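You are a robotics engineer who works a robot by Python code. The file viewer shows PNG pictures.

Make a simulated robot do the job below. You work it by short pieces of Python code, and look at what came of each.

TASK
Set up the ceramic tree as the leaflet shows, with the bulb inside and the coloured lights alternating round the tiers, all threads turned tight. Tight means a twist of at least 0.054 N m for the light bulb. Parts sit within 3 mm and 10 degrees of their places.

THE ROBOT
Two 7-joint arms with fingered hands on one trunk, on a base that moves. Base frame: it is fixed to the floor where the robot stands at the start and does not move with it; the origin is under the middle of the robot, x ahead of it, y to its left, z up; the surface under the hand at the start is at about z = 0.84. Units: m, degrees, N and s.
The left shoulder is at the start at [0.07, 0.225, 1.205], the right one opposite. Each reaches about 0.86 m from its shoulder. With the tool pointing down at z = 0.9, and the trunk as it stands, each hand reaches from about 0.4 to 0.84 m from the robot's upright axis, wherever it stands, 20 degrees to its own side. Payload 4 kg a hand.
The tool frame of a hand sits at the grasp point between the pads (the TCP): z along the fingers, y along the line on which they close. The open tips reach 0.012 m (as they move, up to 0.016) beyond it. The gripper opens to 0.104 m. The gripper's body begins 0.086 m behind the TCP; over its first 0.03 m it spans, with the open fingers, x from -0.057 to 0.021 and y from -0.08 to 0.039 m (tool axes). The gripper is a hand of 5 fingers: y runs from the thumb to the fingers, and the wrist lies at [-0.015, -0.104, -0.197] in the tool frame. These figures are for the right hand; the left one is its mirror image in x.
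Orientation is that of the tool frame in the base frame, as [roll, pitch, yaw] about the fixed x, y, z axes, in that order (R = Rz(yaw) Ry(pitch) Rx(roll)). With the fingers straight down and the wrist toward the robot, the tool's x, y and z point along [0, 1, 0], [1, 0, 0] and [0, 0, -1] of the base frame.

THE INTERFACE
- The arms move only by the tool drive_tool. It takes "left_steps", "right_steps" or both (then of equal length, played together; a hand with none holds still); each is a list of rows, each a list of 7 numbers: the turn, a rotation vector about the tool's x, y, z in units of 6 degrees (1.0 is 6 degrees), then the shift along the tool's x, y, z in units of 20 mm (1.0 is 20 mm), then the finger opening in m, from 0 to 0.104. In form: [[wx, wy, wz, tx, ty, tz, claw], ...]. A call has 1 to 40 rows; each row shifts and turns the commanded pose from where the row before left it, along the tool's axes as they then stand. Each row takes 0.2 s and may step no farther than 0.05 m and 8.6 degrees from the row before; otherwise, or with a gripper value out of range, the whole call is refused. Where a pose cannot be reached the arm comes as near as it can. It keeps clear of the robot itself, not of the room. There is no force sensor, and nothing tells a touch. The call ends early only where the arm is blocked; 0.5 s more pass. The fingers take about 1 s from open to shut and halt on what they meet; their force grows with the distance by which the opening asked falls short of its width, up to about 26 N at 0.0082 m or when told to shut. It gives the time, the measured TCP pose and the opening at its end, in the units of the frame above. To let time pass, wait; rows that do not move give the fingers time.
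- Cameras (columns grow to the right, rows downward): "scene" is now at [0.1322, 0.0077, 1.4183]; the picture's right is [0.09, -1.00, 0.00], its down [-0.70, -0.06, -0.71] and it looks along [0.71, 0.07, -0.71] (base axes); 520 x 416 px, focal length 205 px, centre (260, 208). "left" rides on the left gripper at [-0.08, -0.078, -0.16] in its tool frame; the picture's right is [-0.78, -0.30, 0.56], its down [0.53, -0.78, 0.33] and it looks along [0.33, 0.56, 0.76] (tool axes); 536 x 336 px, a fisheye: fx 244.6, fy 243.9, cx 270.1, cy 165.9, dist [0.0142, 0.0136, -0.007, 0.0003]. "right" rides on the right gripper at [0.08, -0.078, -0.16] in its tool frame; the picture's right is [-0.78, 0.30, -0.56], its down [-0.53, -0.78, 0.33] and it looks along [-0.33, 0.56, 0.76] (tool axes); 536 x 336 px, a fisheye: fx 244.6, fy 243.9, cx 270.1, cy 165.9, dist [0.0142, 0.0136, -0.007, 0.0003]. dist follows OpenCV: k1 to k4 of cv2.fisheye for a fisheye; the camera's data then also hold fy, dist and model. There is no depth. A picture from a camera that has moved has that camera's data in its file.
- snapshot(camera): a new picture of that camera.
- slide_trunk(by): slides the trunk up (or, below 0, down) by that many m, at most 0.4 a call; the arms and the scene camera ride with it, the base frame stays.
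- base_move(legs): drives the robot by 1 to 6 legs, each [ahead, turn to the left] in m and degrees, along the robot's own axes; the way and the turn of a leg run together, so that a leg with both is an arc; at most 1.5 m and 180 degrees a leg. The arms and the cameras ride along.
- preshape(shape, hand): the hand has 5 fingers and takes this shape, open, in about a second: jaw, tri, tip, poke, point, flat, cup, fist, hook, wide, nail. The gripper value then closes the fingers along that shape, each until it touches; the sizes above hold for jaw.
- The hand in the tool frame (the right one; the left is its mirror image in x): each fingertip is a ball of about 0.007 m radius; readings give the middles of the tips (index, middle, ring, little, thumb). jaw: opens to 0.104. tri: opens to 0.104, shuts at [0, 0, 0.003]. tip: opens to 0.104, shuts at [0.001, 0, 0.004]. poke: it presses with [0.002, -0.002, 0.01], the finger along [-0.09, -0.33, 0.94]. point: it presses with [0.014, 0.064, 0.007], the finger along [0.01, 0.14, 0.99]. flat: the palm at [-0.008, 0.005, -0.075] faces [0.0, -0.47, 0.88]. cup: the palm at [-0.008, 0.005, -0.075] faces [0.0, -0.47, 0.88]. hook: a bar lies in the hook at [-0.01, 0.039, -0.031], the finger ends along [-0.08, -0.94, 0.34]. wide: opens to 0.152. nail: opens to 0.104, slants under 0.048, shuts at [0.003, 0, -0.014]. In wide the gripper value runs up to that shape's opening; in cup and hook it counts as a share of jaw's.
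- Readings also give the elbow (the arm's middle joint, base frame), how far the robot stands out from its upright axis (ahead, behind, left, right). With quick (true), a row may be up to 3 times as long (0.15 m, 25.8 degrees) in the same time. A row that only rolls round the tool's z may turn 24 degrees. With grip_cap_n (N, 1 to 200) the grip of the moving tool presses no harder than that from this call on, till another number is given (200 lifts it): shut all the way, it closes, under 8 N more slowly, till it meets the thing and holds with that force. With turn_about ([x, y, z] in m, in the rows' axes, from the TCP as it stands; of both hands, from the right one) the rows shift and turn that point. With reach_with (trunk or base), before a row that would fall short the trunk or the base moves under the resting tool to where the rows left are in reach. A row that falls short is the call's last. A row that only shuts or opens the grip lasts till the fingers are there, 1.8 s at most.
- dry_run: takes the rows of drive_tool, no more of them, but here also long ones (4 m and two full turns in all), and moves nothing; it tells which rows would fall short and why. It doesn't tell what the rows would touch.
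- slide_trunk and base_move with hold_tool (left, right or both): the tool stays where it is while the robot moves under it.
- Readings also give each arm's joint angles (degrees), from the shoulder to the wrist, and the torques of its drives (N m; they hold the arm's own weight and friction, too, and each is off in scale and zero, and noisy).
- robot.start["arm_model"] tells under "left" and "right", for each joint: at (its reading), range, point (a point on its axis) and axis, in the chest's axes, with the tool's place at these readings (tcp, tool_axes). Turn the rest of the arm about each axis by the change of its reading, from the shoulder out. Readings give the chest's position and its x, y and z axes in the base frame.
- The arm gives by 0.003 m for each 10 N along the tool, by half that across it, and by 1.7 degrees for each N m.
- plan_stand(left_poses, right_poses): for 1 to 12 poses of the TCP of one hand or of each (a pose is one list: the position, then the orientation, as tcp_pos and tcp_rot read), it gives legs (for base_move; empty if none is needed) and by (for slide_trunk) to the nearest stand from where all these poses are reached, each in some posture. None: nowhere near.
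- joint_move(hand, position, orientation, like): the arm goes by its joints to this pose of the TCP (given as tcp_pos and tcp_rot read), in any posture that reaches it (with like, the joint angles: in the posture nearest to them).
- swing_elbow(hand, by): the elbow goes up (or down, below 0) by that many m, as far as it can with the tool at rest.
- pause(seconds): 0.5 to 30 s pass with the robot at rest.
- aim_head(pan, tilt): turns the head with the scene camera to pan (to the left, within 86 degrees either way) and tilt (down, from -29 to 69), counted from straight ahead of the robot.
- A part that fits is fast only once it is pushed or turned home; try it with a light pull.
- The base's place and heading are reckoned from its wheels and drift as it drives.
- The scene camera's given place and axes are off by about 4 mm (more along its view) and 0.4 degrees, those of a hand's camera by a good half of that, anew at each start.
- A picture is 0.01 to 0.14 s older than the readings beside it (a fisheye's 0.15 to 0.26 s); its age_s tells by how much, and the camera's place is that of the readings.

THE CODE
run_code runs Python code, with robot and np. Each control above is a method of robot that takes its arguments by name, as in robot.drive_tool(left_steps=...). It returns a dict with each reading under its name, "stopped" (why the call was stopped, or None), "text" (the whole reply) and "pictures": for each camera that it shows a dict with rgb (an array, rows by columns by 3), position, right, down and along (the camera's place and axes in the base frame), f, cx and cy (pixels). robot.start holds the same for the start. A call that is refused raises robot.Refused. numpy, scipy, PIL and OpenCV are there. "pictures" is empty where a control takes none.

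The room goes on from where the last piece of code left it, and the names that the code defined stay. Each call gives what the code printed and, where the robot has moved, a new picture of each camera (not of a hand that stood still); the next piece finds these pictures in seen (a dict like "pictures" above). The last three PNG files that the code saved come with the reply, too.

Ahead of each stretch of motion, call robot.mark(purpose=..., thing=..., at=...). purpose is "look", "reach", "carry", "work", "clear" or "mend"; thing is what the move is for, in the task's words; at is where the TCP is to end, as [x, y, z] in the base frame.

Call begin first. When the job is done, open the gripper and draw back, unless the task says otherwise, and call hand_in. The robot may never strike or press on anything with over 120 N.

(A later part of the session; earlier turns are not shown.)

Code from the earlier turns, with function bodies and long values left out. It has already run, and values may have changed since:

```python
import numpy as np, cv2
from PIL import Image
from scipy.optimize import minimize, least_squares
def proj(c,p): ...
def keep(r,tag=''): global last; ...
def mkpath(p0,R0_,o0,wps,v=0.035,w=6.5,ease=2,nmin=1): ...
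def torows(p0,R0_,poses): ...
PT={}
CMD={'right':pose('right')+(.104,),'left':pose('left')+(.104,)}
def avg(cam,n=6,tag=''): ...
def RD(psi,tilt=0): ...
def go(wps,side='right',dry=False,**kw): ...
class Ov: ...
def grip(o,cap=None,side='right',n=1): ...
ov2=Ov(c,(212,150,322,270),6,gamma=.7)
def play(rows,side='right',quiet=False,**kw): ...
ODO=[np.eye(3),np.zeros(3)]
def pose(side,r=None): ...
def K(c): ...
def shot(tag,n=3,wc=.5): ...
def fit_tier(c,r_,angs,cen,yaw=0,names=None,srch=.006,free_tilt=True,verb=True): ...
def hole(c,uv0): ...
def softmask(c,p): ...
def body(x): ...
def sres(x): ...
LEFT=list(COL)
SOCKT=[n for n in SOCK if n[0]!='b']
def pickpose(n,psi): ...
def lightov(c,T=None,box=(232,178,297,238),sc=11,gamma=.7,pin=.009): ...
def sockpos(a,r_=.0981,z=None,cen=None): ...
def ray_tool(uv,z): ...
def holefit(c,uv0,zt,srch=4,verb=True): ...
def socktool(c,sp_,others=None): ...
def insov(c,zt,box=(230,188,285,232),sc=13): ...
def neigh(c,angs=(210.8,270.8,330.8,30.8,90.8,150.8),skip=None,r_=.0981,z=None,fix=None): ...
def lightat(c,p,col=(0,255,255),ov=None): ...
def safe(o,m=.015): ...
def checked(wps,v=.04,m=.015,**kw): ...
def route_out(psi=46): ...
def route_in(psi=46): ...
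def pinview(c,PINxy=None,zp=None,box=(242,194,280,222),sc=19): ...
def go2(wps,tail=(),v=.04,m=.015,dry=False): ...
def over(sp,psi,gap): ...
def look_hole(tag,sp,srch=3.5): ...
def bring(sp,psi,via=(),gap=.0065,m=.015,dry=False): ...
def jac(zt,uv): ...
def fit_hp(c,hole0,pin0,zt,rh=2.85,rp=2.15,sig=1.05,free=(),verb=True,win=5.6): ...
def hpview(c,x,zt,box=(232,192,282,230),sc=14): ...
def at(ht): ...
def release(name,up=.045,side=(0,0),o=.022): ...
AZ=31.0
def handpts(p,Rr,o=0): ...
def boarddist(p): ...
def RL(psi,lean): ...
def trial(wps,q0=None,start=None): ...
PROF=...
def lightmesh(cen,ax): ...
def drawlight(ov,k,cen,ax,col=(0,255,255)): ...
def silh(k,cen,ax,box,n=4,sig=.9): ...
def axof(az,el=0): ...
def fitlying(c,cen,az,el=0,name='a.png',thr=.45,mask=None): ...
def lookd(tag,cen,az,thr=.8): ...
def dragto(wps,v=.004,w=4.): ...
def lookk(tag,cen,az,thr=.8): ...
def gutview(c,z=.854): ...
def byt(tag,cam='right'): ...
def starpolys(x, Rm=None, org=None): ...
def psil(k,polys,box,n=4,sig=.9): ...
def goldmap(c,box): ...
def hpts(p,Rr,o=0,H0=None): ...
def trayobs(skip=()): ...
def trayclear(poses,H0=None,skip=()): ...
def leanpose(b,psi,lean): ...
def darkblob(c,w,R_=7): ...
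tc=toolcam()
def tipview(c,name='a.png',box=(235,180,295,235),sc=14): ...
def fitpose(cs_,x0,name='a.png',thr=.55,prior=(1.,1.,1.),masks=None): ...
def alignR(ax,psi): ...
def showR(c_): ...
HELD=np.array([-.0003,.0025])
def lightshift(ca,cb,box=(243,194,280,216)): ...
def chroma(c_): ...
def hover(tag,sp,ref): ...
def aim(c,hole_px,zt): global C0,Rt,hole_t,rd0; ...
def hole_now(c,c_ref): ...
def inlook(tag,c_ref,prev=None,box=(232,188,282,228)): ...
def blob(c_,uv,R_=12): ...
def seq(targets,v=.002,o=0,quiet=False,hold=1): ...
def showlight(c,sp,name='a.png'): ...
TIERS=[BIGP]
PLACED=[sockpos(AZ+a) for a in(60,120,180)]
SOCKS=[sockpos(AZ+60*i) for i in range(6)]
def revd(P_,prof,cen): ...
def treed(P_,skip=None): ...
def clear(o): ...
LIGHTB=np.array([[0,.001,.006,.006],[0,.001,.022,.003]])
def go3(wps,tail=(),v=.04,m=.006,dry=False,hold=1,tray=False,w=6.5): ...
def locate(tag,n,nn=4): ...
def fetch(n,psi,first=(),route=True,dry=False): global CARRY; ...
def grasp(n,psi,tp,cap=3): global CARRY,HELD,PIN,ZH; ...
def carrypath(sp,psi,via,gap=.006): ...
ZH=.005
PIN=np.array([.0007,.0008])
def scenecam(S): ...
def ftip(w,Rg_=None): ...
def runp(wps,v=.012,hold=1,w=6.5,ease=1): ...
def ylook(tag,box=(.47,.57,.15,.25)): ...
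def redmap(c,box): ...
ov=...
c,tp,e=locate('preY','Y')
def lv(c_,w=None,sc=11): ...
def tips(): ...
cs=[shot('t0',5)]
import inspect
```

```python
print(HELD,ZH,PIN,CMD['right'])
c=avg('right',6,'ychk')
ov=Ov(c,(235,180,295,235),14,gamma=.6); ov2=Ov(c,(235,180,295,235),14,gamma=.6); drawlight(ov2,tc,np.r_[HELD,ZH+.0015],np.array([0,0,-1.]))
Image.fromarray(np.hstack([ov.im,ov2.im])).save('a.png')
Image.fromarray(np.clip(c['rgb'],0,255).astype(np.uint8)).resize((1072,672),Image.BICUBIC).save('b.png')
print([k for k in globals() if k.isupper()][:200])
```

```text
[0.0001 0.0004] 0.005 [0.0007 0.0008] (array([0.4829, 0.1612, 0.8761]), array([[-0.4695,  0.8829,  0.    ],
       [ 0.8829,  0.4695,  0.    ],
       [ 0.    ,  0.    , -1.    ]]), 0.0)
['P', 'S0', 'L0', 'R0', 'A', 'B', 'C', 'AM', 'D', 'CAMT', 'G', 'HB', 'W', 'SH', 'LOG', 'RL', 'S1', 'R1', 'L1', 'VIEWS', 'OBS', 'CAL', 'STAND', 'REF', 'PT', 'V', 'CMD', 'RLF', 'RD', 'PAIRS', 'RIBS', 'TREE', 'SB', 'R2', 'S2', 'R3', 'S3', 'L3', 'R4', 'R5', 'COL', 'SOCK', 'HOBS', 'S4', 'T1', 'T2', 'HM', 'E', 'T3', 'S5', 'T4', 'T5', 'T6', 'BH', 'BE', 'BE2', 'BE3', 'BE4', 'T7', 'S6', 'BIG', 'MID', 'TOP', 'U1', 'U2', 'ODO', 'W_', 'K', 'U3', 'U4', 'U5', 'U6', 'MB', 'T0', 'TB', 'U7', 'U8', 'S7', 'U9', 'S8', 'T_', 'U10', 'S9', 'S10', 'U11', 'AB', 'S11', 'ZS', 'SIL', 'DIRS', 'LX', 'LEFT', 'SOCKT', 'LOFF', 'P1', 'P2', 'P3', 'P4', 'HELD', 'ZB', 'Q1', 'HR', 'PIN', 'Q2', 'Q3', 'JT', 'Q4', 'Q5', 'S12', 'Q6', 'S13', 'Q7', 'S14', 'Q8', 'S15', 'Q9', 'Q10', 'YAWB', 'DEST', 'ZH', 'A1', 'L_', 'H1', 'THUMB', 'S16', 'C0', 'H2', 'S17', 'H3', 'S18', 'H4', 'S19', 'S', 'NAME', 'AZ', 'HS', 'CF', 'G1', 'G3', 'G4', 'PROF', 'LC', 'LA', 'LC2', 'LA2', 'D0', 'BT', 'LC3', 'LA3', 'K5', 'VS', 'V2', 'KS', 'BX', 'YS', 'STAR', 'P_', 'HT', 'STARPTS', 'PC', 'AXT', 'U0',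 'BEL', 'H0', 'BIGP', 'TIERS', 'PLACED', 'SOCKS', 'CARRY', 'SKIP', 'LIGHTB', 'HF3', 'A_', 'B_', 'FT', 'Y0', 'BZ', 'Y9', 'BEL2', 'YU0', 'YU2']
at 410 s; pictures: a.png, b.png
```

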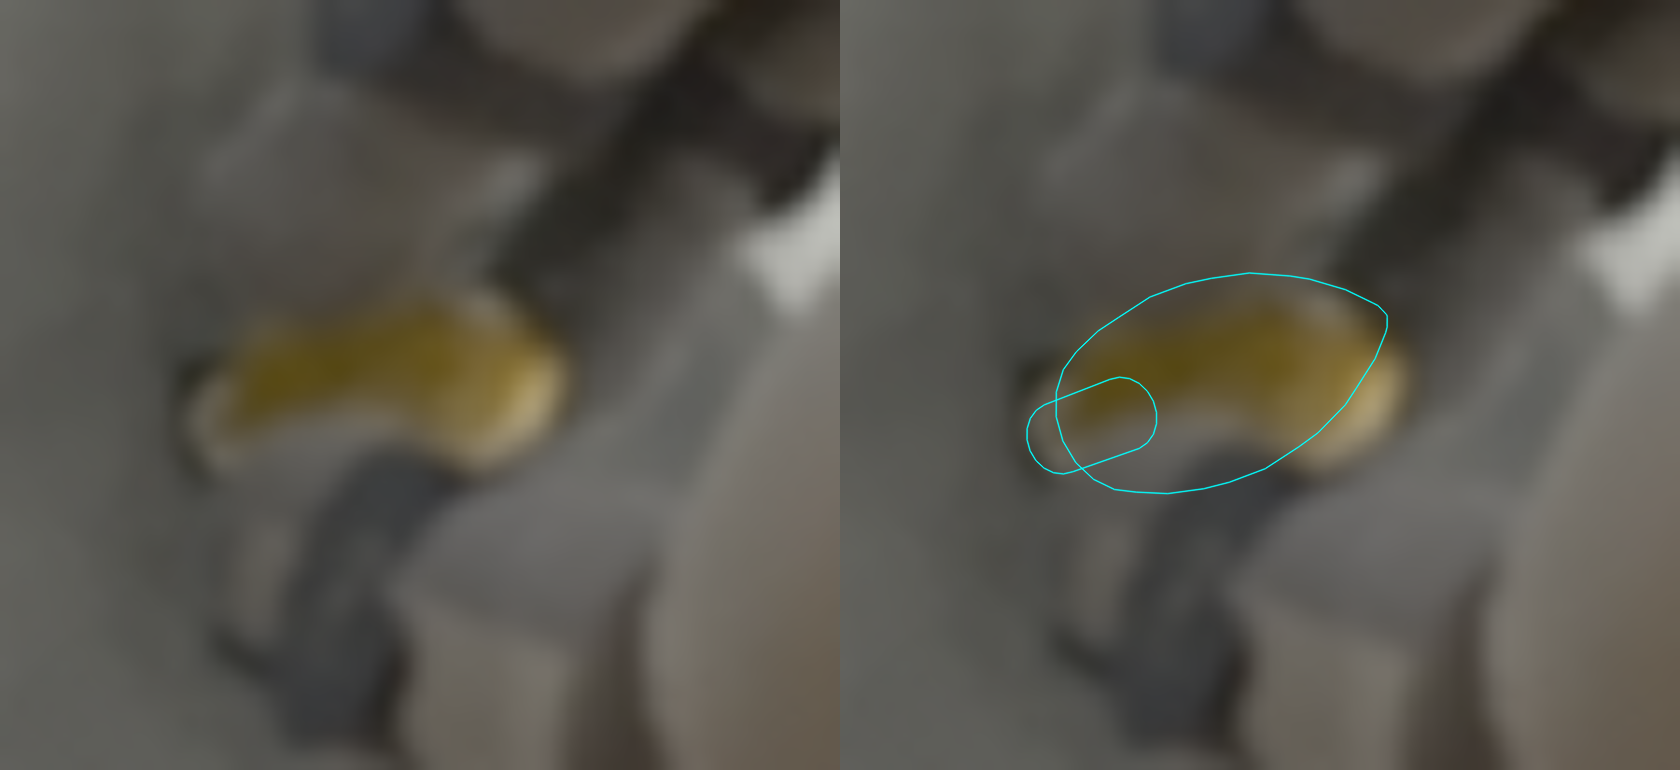

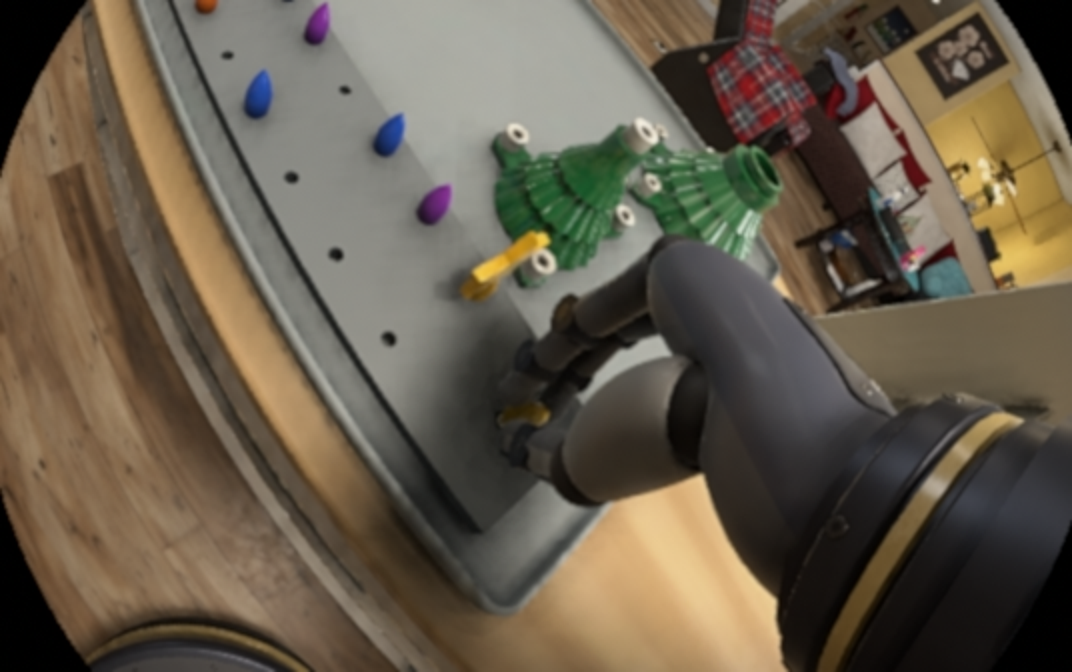

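```python
tg=['liftF7','liftF6','liftF5','liftR2','liftK4','liftF3','openY','t0','ychk']
ims=[]
for t in tg:
    c_=byt(t); ov=Ov(c_,(238,188,286,224),11,gamma=.55); im=ov.im.copy(); cv2.putText(im,t,(5,20),0,.7,(255,255,255),2); ims.append(im)
    if 'rd' in c_: print(t,(np.array(c_['rd']['right_fingertips'])[[0,1,4]]*1e3).round(1).tolist())
Image.fromarray(np.vstack([np.hstack(ims[i:i+3]) for i in (0,3,6)])).save('a.png')
```

```text
liftF7 [[8.9, 7.9, 4.0], [-9.0, 9.0, 5.1], [0.4, -11.2, 3.2]]
liftF6 [[9.4, 7.7, 4.1], [-8.4, 6.7, 4.0], [0.6, -11.6, 2.0]]
liftF5 [[8.0, 9.9, 4.1], [-9.1, 8.4, 3.5], [-0.3, -12.4, 3.8]]
liftR2 [[9.1, 10.4, 4.1], [-8.1, 7.2, 3.9], [-0.4, -10.1, 3.2]]
liftK4 [[9.0, 8.7, 3.9], [-7.8, 9.9, 5.1], [0.0, -10.2, 4.2]]
liftF3 [[8.8, 9.1, 4.1], [-9.4, 8.5, 4.6], [-0.1, -11.8, 3.6]]
openY [[8.2, 17.7, 4.0], [-9.6, 17.9, 4.4], [0.1, -19.2, 3.3]]
t0 [[9.1, 6.5, 3.8], [-8.2, 9.2, 4.5], [-0.6, -10.2, 1.9]]
at 410 s; pictures: a.png
```

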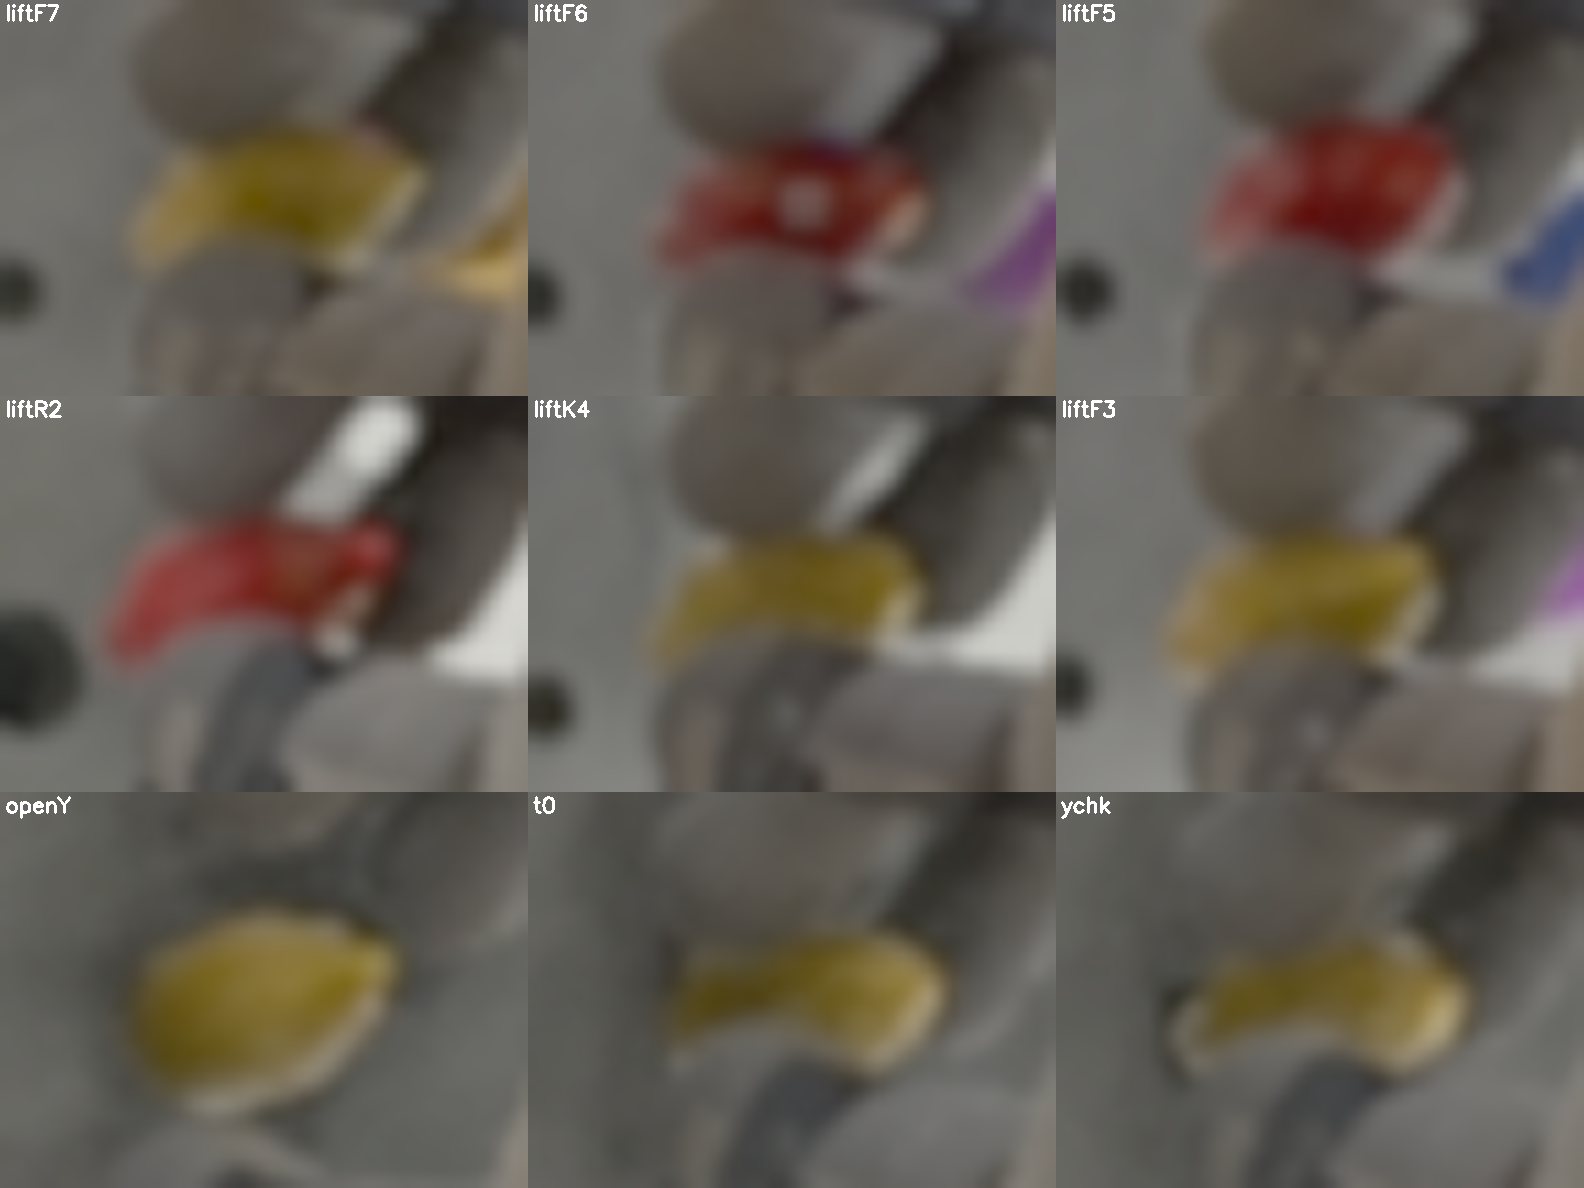

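```python
print(PROF*1e3)
def un_(x): a=np.r_[x[3:5],-1.]; return x[:3]*1e-3,a/np.linalg.norm(a)
def f_(x):
    cen,ax=un_(x); s=(.004-cen[2])/ax[2]; g=cen+s*ax
    return np.r_[(proj(tc,cen+ax*PROF[-1,0])-[275.4,207.3])/1.0,(proj(tc,cen+ax*PROF[0,0])-[250.6,210.3])/.7,(g[:2]*1e3-[-.6,.5])/.7,(x[2]-6.3)/1.]
s=least_squares(f_,[0,0,6.3,0,0]); cen,ax=un_(s.x); print(s.x,s.fun.round(1),np.degrees(np.arccos(-ax[2])),'pin end',((cen+ax*PROF[0,0])*1e3).round(1))
ov=Ov(c,(235,180,295,235),14,gamma=.6); drawlight(ov,tc,cen,ax); Image.fromarray(ov.im).save('a.png')
sp=sockpos(AZ+240); wps,tail=carrypath(sp,8,[([.575,-.50,.985],RD(27),0),([.67,-.605,.975],RD(8),0)],gap=.007)
p0,Rr,o0=CMD['right']; poses=mkpath(p0,Rr,o0,[(np.array(a,float),b,c_) for a,b,c_ in wps],.04,6.5); rows=torows(p0,Rr,poses); print(np.array(rows).round(3)[:10]); print(np.array([p[0] for p in poses])[:10])
```

```text
[[-17.8   2.3]
 [ -9.6   2.3]
 [ -9.5   4.9]
 [ -6.    5.6]
 [ -2.    6. ]
 [  2.    5.9]
 [  6.    5.3]
 [ 10.    4.2]
 [ 14.    2.6]
 [ 17.    1.1]
 [ 18.3   0.2]]
[-1.1399 -0.2628  6.2732 -0.0762 -0.0883] [-0.2 -1.  -0.1 -0.7 -1.  -1.4 -0. ] 6.655528300081786 pin end [ 0.2  1.3 24. ]
[[-0.     0.    -0.264 -0.143 -0.076 -0.427  0.   ]
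 [-0.     0.    -0.791 -0.52  -0.295 -1.237  0.   ]
 [-0.     0.    -1.055 -0.844 -0.576 -1.346  0.   ]
 [-0.     0.    -1.056 -0.931 -0.8   -0.686  0.   ]
 [-0.    -0.     0.05  -1.511 -1.203 -0.222  0.   ]
 [ 0.    -0.     0.04  -1.633 -1.057 -0.114  0.   ]
 [-0.    -0.     0.038 -1.624 -1.072 -0.082  0.   ]
 [ 0.    -0.     0.039 -1.529 -1.202 -0.085  0.   ]
 [-0.    -0.     0.025 -1.427 -1.324 -0.087  0.   ]
 [-0.    -0.     0.025 -1.406 -1.347 -0.072  0.   ]]
[[ 0.4829  0.1579  0.8846]
 [ 0.4829  0.146   0.9094]
 [ 0.4829  0.1256  0.9363]
 [ 0.4829  0.101   0.95  ]
 [ 0.4886  0.0628  0.9545]
 [ 0.4979  0.025   0.9567]
 [ 0.5066 -0.0129  0.9584]
 [ 0.5121 -0.0514  0.9601]
 [ 0.5142 -0.0903  0.9618]
 [ 0.5156 -0.1292  0.9632]]
at 410 s; pictures: a.png
```

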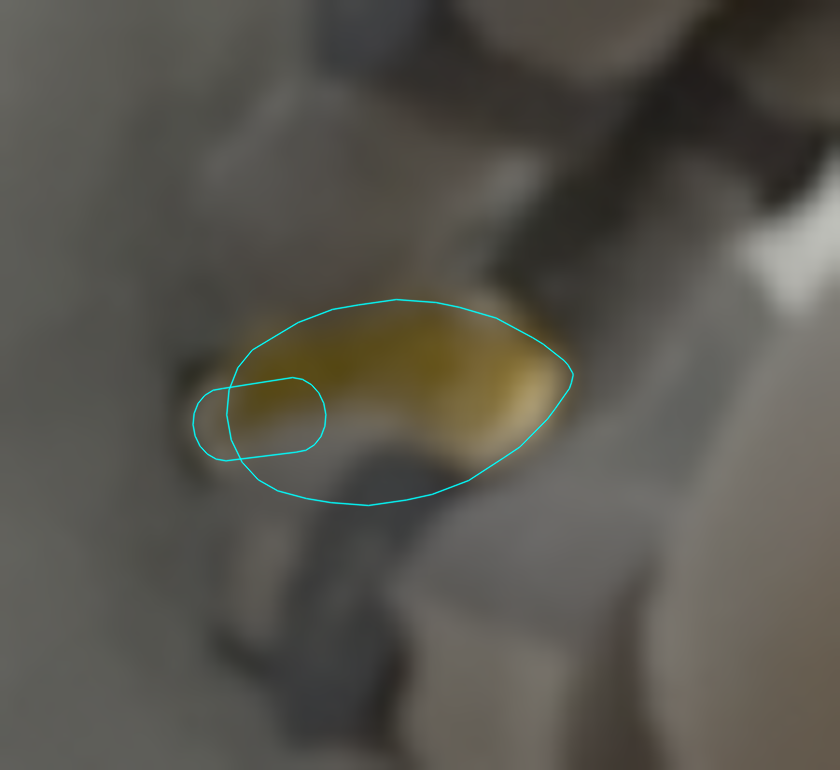

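```python
sp=sockpos(AZ+240); DEST=sp+[0,0,.016]; SKIP=sp; CARRY=LIGHTB; PIN=np.array([.0002,.0013]); ZH=.0046
robot.mark(purpose='carry',thing='yellow light',at=[float(x) for x in DEST])
go([(CMD['right'][0]+[0,0,.026],CMD['right'][1],0)],v=.013); c2=shot('liftY',8); print((np.array(last['right_fingertips'])[[0,1,4]]*1e3).round(1).tolist())
ov=Ov(c2,(235,180,295,235),14,gamma=.6); ov2=Ov(c2,(235,180,295,235),14,gamma=.6); drawlight(ov2,tc,cen,ax); Image.fromarray(np.hstack([ov.im,ov2.im])).save('a.png')
```

```text
t 411.1 stopped None pos [0.4815 0.1605 0.9019] err mm [-1.4 -0.7 -0.2] deg [0.2 0.1 0.4] open 0.0046 q [53.6, 31.7, -82.6, 103.2, 20.1, -84.2, 90.6]
[[9.1, 6.5, 3.8], [-8.2, 9.2, 4.5], [0.3, -10.4, 3.4]]
at 411 s; pictures: scene, right, a.png
```

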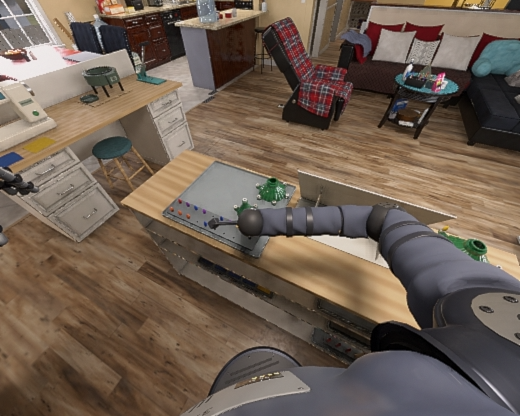

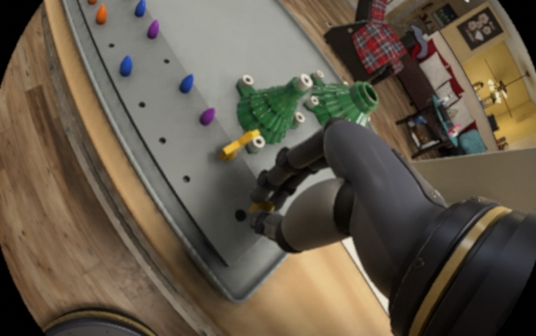

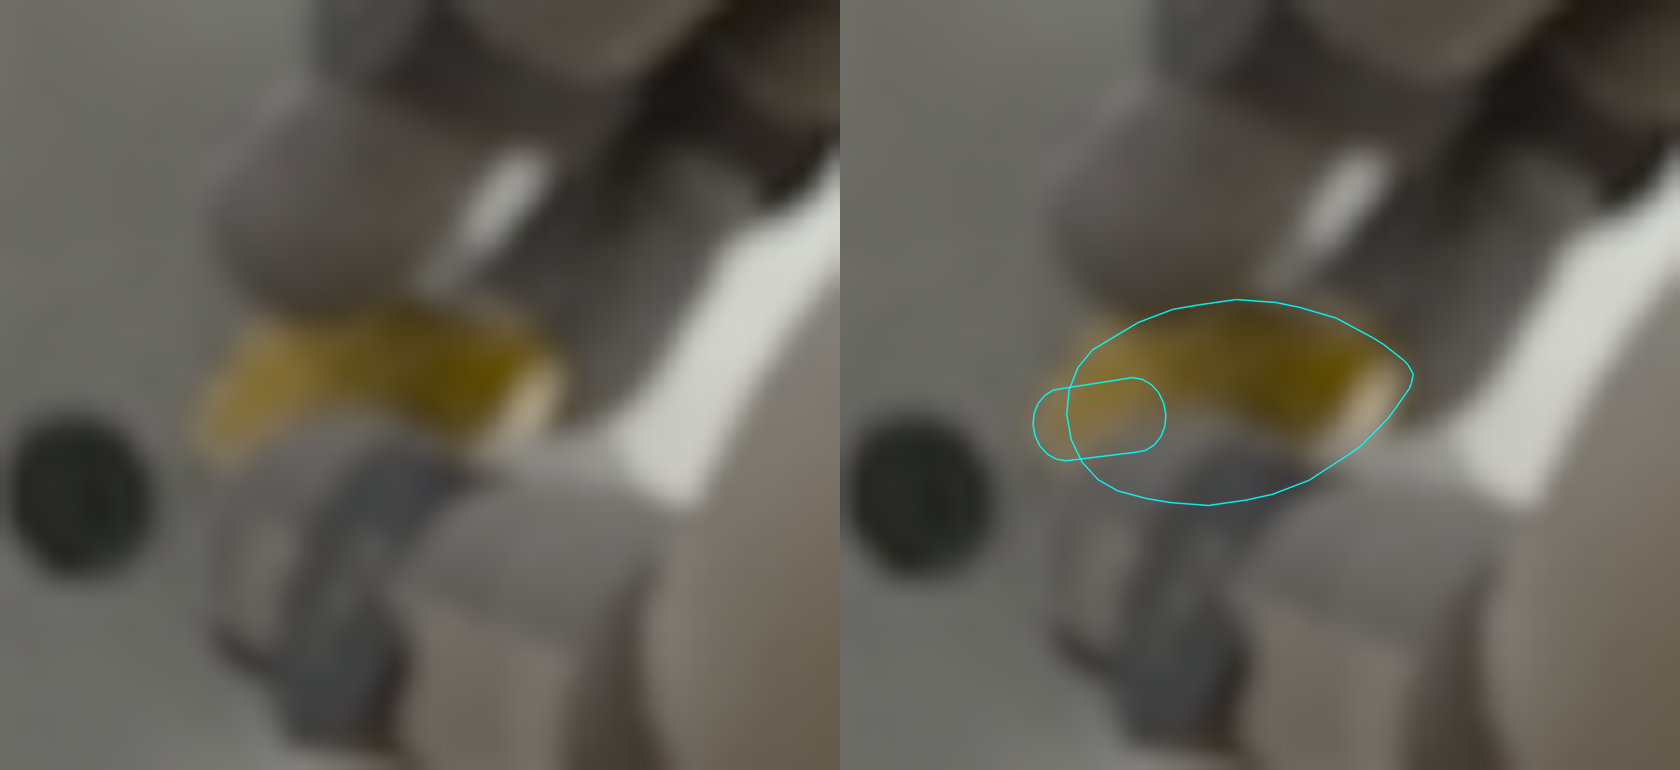

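```python
HELD=np.array([-.0004,.0002])
r=go3(*carrypath(sp,8,[([.575,-.50,.985],RD(27),0),([.67,-.605,.975],RD(8),0)],gap=.007))
H0,st=hover('h_Y',sp,c2); print((np.array(last['right_fingertips'])[[0,1,4]]*1e3).round(1).tolist())
```

```text
31 rows every row is in reach | elb 41 fore 61 wr 96 cam 143 hand 71 tree 18 | err 0 45:61 33:133 -125:-82 58:139 -2:27 -84:25 75:103 step 8
t 417.5  pos [ 0.7222 -0.6071  0.9298] err [-0.5 -0.6 -1.6] open 0.0046 q [56.1, 103.2, -123.5, 57.1, 22.8, 25.7, 95.8]
plate [0. 0. 0.] 0 gap 5.3 pred hole px [247.6 210.6] pin px [250.5 209.9]
[[9.1, 6.5, 3.8], [-8.2, 9.2, 4.5], [1.4, -10.7, 2.1]]
at 417 s; pictures: scene, right, a.png
```

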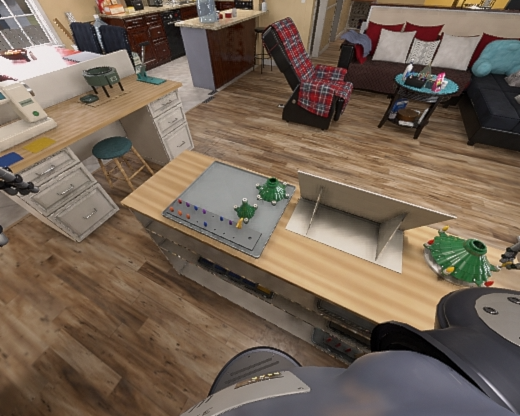

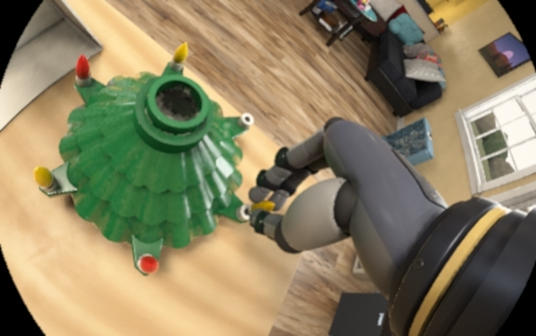

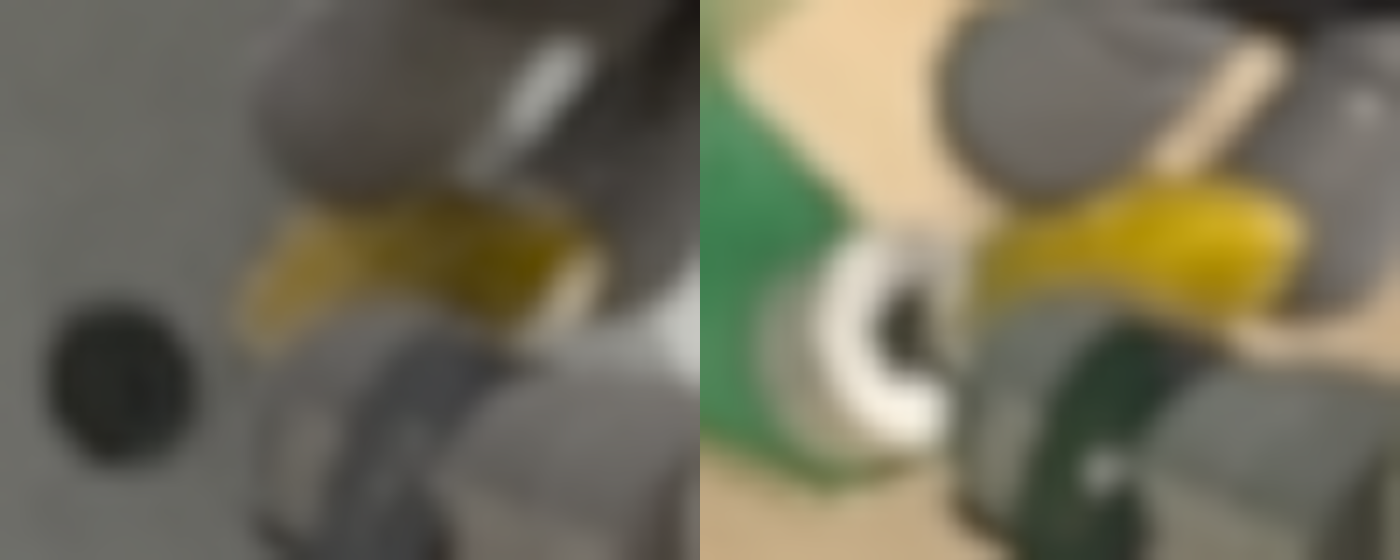

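```python
print(last['time'],CMD['right'][0],pose('right')[0])
H0=shot('h_Y2',10)
tg=['h_F6','h_R','h_K4','liftY','h_Y','h_Y2']; ims=[]
for t in tg:
    c_=byt(t); ov=Ov(c_,(234,190,282,226),11,gamma=.7); im=ov.im.copy(); cv2.putText(im,t,(5,20),0,.7,(255,255,255),2); ims.append(im)
    if 'rd' in c_: print(t,(np.array(c_['rd']['right_fingertips'])[[0,1,4]]*1e3).round(1).tolist())
Image.fromarray(np.vstack([np.hstack(ims[i:i+3]) for i in (0,3)])).save('a.png')
```

```text
417.5 [ 0.7227 -0.6065  0.9314] [ 0.7222 -0.6071  0.9298]
h_F6 [[8.9, 7.5, 3.8], [-9.0, 5.5, 4.2], [0.3, -12.1, 1.7]]
h_R [[8.7, 9.0, 4.3], [-8.1, 7.2, 3.9], [-0.4, -10.1, 3.2]]
h_K4 [[8.5, 8.5, 3.5], [-9.5, 8.6, 4.0], [1.4, -10.4, 3.9]]
liftY [[9.1, 6.5, 3.8], [-8.2, 9.2, 4.5], [0.3, -10.4, 3.4]]
h_Y [[9.1, 6.5, 3.8], [-8.2, 9.2, 4.5], [1.4, -10.7, 2.1]]
h_Y2 [[9.1, 6.5, 3.8], [-8.2, 9.2, 4.5], [1.4, -10.7, 2.1]]
at 417 s; pictures: a.png
```

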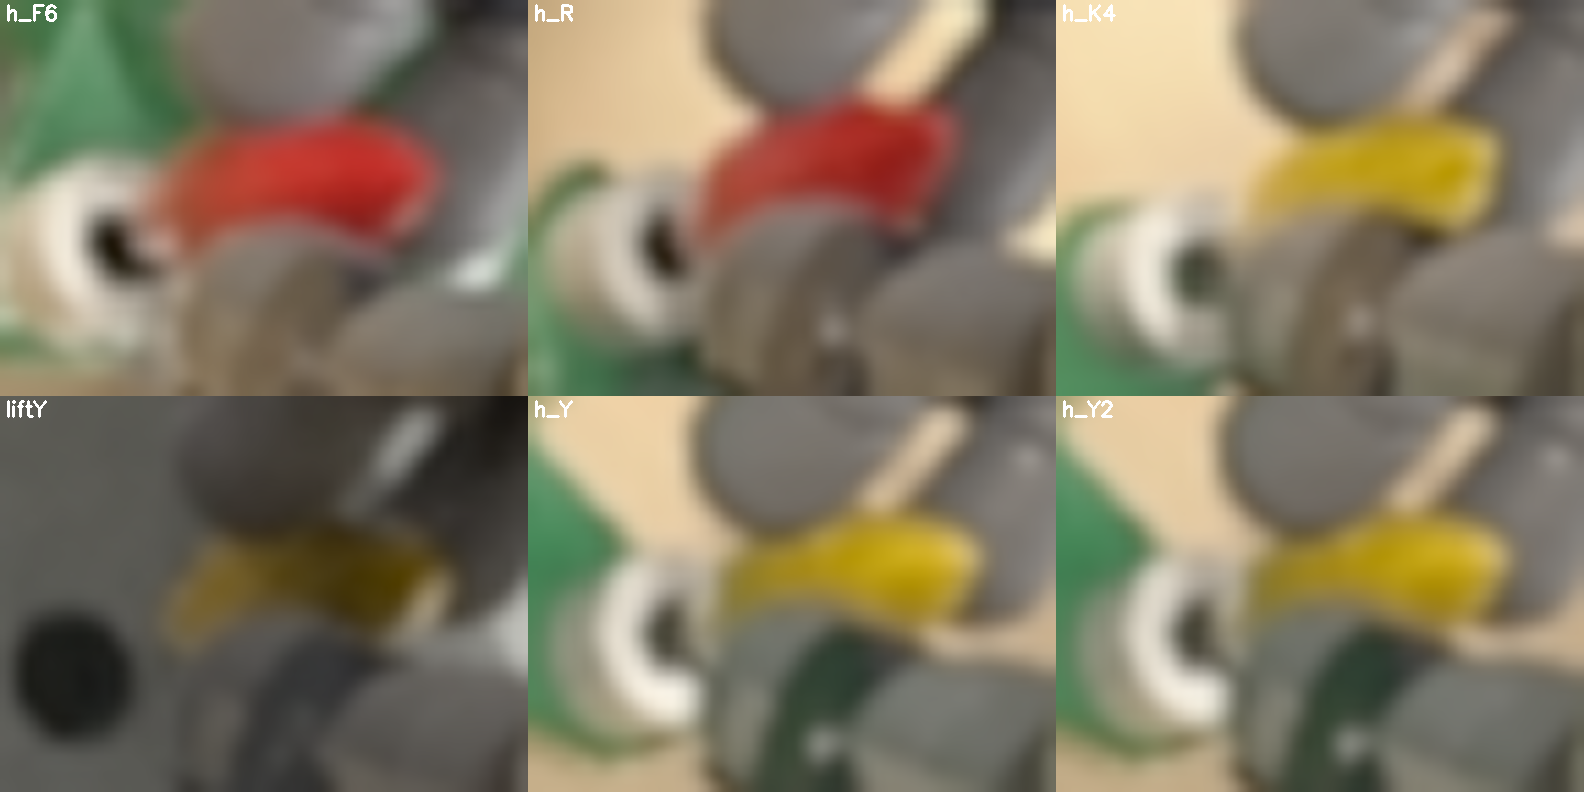

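```python
zt=st[2]; x=fit_hp(H0,np.array([247.4,211.2]),np.array([250.6,209.8]),zt,rh=3,rp=2.3,sig=.95,win=5)
x1=fit_hp(H0,np.array([247.4,211.2]),None,zt,rh=3,sig=.95,win=4.2)
ov=Ov(H0,(236,198,262,224),30,gamma=.9); h=ray_tool(x[:2],zt); ov.hc(tc,h,.003); ov.hc(tc,h,.0072); ov.hc(tc,ray_tool(x[2:4],.024),.0023)
Image.fromarray(np.hstack([Ov(H0,(236,198,262,224),30,gamma=.9).im,ov.im])).save('a.png'); print(h*1e3,ray_tool(x[2:4],.024)*1e3, st*1e3)
```

```text
hole [246.81 211.38] pin [249.56 210.96] r [3.   2.3  0.95] rms 9.6
hole [246.41 211.41] pin [0. 0.] r [3.   2.15 0.95] rms 11.7
[ 0.7418  0.5437 29.3689] [ 0.6591 -0.0951 24.    ] [ 0.2975  1.6078 29.3689]
at 417 s; pictures: a.png
```

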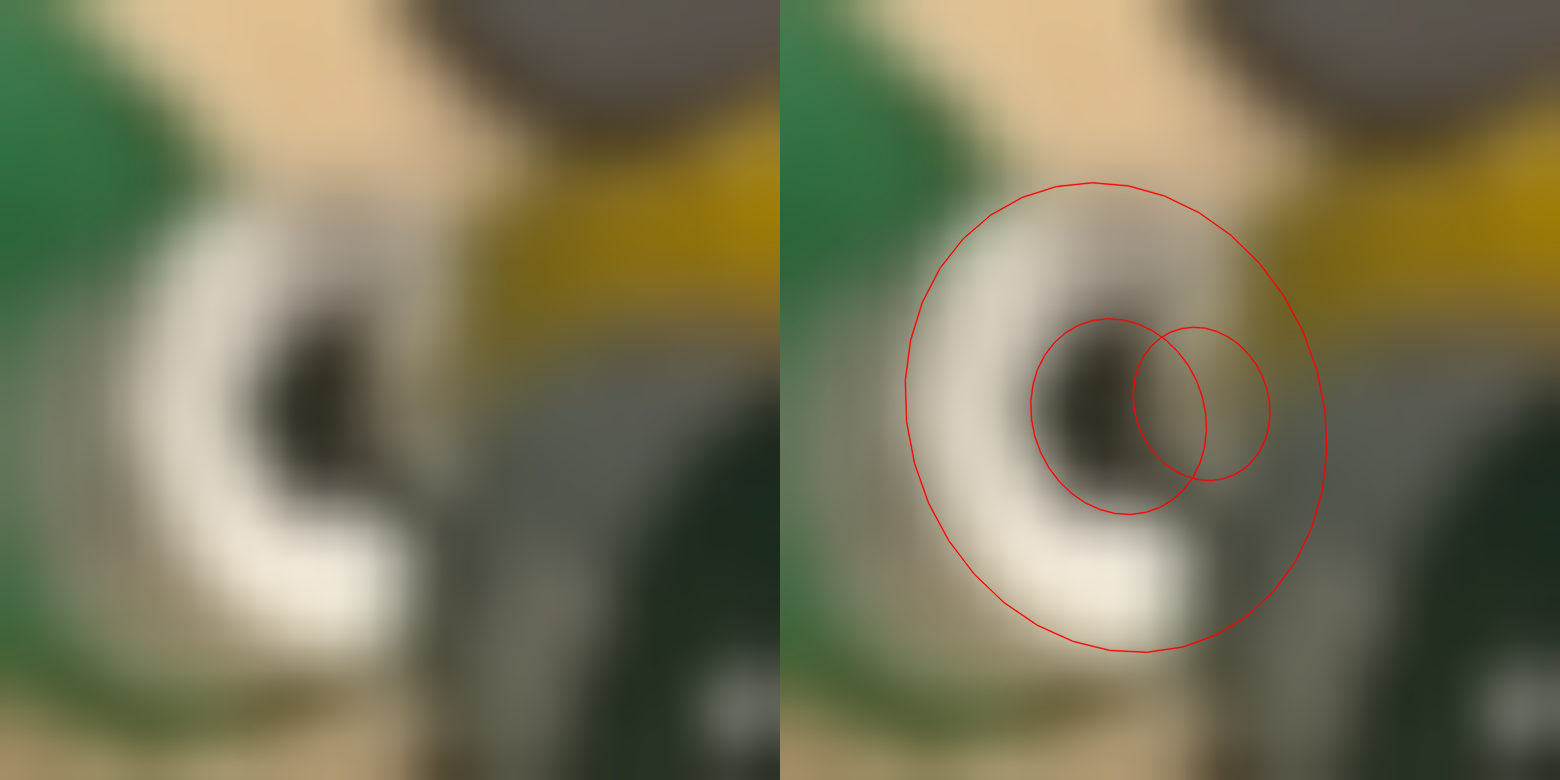

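```python
aim(H0,np.array([246.8,211.4]),zt); pinpx=np.array([250.1,210.3]); zp=.024
robot.mark(purpose='carry',thing='yellow light',at=[float(x) for x in at([HELD[0],HELD[1],ZH+.0097])])
seq([at(ray_tool(pinpx,zp+.0025)),at(ray_tool(pinpx,zp-.002))]); c=inlook('in_Y',H0); print(lightshift(H0,c))
```

```text
t 418.7  pos [ 0.7231 -0.608   0.9222] err [-0.3 -1.1 -1.8]
hole in tool [ 2.2  0.5 21.9] F [ 0.2  0.  -0.5] open 0.0046
(array([-0.09, -0.04]), np.float32(-0.2), 0.989)
at 419 s; pictures: scene, right, a.png
```

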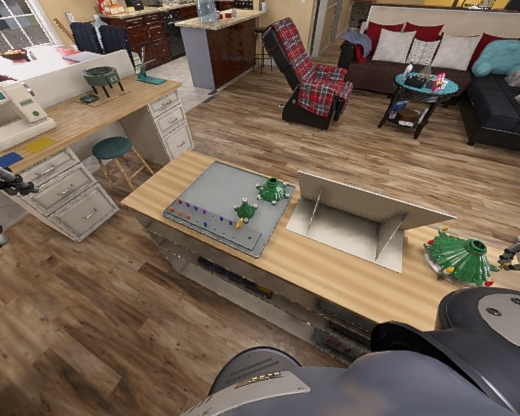

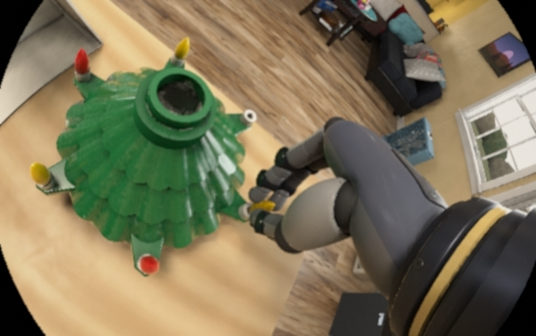

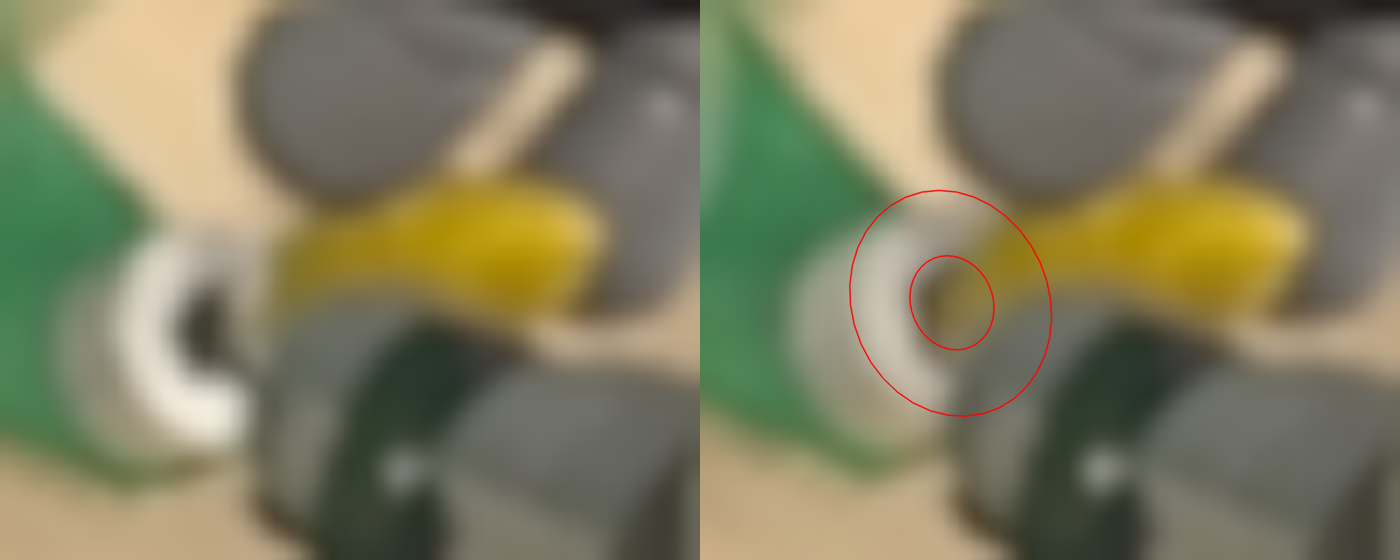

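```python
robot.mark(purpose='work',thing='yellow light',at=[float(x) for x in at([HELD[0],HELD[1],ZH+.0097])])
seq([at([-.0003,.0004,ZH+.0099])]); c3=inlook('seat_Y',H0,c); print(lightshift(H0,c3))
```

```text
t 420.0  pos [ 0.7221 -0.6061  0.9156] err [-0.5 -0.6 -0.9]
hole in tool [ 0.1  0.5 14.9] F [-0.7  0.4 -4.1] open 0.0057
(array([0.71, 0.03]), np.float32(-0.7), 0.98)
at 420 s; pictures: scene, right, a.png
```

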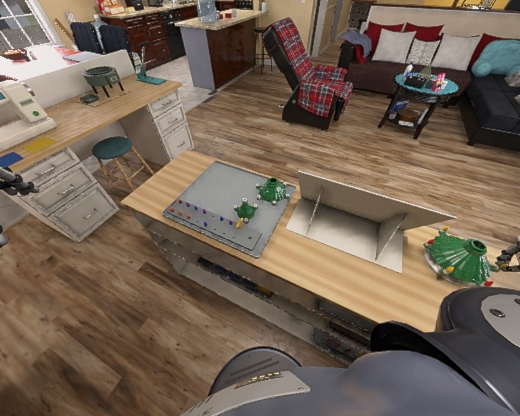

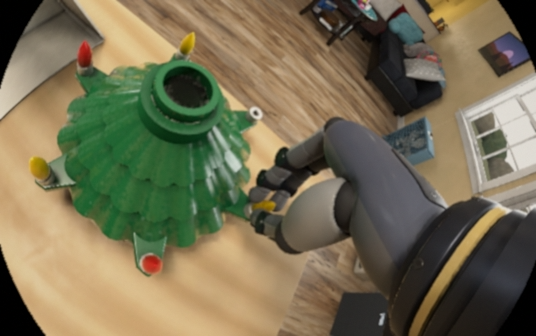

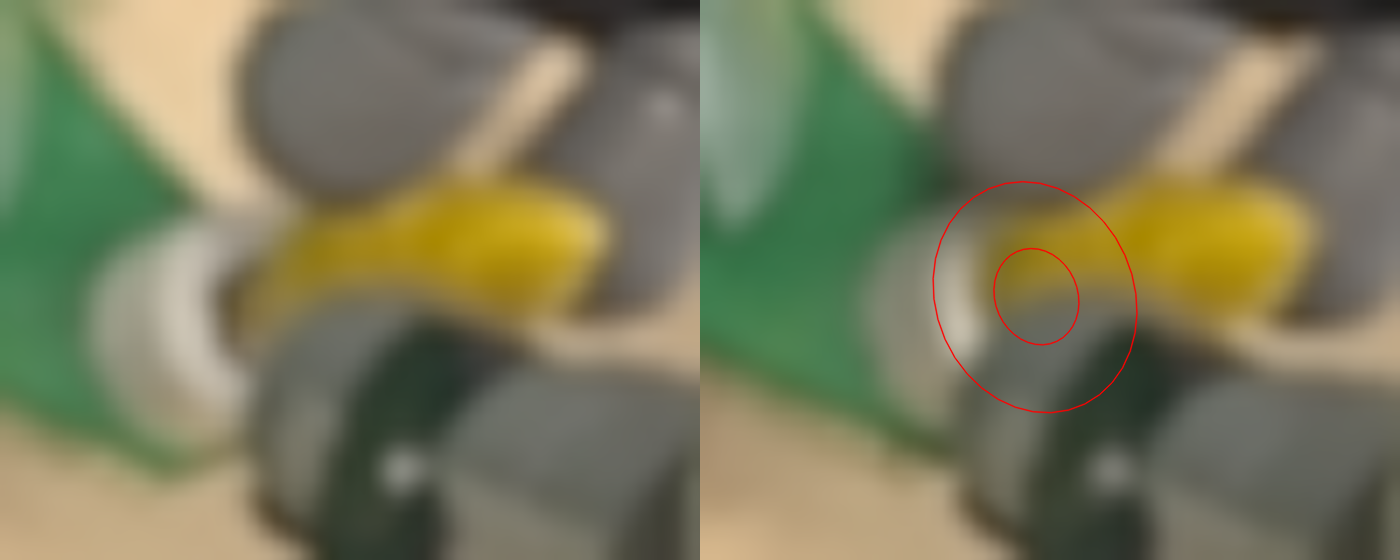

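```python
c=release('yellow light',up=.05,side=(-.012,-.012),o=.021); CARRY=np.zeros((0,4))
showlight(c,sp); print(PLACED)
```

```text
t 422.1  [ 0.7093 -0.6169  0.9635] 0.022
[array([ 0.7205, -0.4099,  0.9003]), array([ 0.6364, -0.4604,  0.9003]), array([ 0.6381, -0.5585,  0.9003]), array([ 0.8063, -0.4575,  0.9003])]
at 422 s; pictures: scene, right, a.png
```

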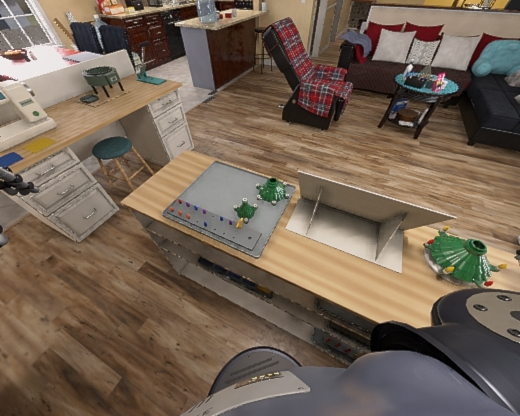

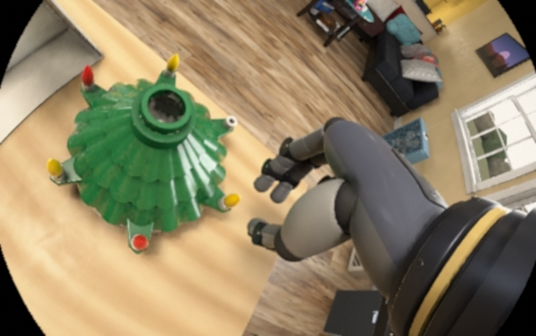

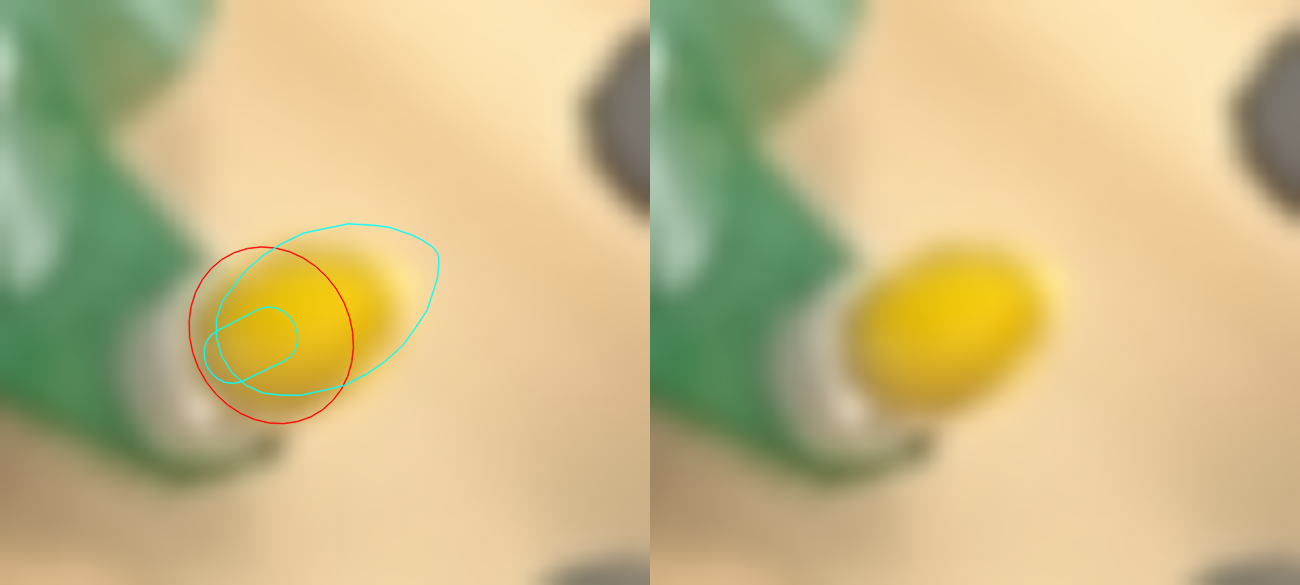

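```python
PLACED.append(sp.copy()); SKIP=None
print(ODO); print({k:v.round(4).tolist() for k,v in PT.items()}); print(LEFT,SOCKT); print(TIERS, SOCKS)
```

```text
[array([[ 1.    ,  0.0007,  0.    ],
       [-0.0007,  1.    ,  0.    ],
       [ 0.    ,  0.    ,  1.    ]]), array([-0.0006, -0.001 ,  0.    ])]
{'F0': [0.4539, 0.5101, 0.8687], 'F1': [0.4544, 0.4684, 0.8684], 'F2': [0.455, 0.4263, 0.8685], 'F3': [0.4557, 0.3843, 0.8684], 'F4': [0.4563, 0.3423, 0.8683], 'F5': [0.4569, 0.3004, 0.8683], 'F6': [0.4575, 0.2586, 0.8681], 'F7': [0.4581, 0.2166, 0.868], 'K0': [0.5037, 0.5111, 0.8684], 'K1': [0.5044, 0.4691, 0.8683], 'K2': [0.5052, 0.4271, 0.8683], 'K3': [0.5057, 0.3851, 0.8683], 'K4': [0.5062, 0.3432, 0.8684], 'K5': [0.5069, 0.3013, 0.8682], 'K6': [0.5076, 0.2595, 0.8682], 'apex': [0.5877, 0.2377, 0.9315], 'b0': [0.6109, 0.3822, 0.8654], 'b1': [0.6962, 0.3343, 0.8656], 'b2': [0.7803, 0.3844, 0.8662], 'b3': [0.7792, 0.4829, 0.8658], 'b4': [0.6929, 0.5307, 0.8658], 'b5': [0.6093, 0.4801, 0.866], 'bneck': [0.6938, 0.4313, 0.9321], 'bulb': [0.4842, 0.1615, 0.8826], 'm0': [0.6833, 0.1536, 0.8658], 'm1': [0.7469, 0.1182, 0.866], 'm2': [0.8096, 0.1558, 0.8658], 'm3': [0.8089, 0.2288, 0.8659], 'm4': [0.7451, 0.2642, 0.8657], 'm5': [0.682, 0.2266, 0.866], 'mneck': [0.7439, 0.1911, 0.9255], 'rib1': [0.6048, -0.0224, 0.8446], 'rib2': [0.6108, -0.2748, 0.8444], 'sBL': [0.7796, 0.0633, 0.8446], 'sFL': [0.592, 0.0605, 0.8462], 'sFR': [0.602, -0.3591, 0.8417], 'sTL': [0.6279, 0.0614, 1.107], 't0': [0.5871, 0.2859, 0.8655], 't1': [0.5464, 0.2132, 0.8658], 't2': [0.6294, 0.2145, 0.866], 'hF5': [0.4569, 0.3004, 0.857], 'hF6': [0.4575, 0.2586, 0.857], 'hF7': [0.4581, 0.2166, 0.857], 'hb': [0.4842, 0.1609, 0.857], 'R': [0.4842, 0.1609, 0.8673], 'Y': [0.4842, 0.1609, 0.8673]}
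['F0', 'F1', 'F2', 'F4', 'K0', 'K1', 'K2', 'K3', 'K5', 'K6'] ['m0', 'm1', 'm2', 'm3', 'm4', 'm5', 't0', 't1', 't2', 'apex']
[array([[0.   , 0.879],
       [0.095, 0.879],
       [0.095, 0.884],
       [0.029, 0.945],
       [0.027, 0.956],
       [0.02 , 0.956],
       [0.02 , 0.966],
       [0.   , 0.966]])] [array([ 0.8063, -0.4575,  0.9003]), array([ 0.7205, -0.4099,  0.9003]), array([ 0.6364, -0.4604,  0.9003]), array([ 0.6381, -0.5585,  0.9003]), array([ 0.7239, -0.6061,  0.9003]), array([ 0.808 , -0.5556,  0.9003])]
at 422 s; pictures: none, as the robot has not moved
```

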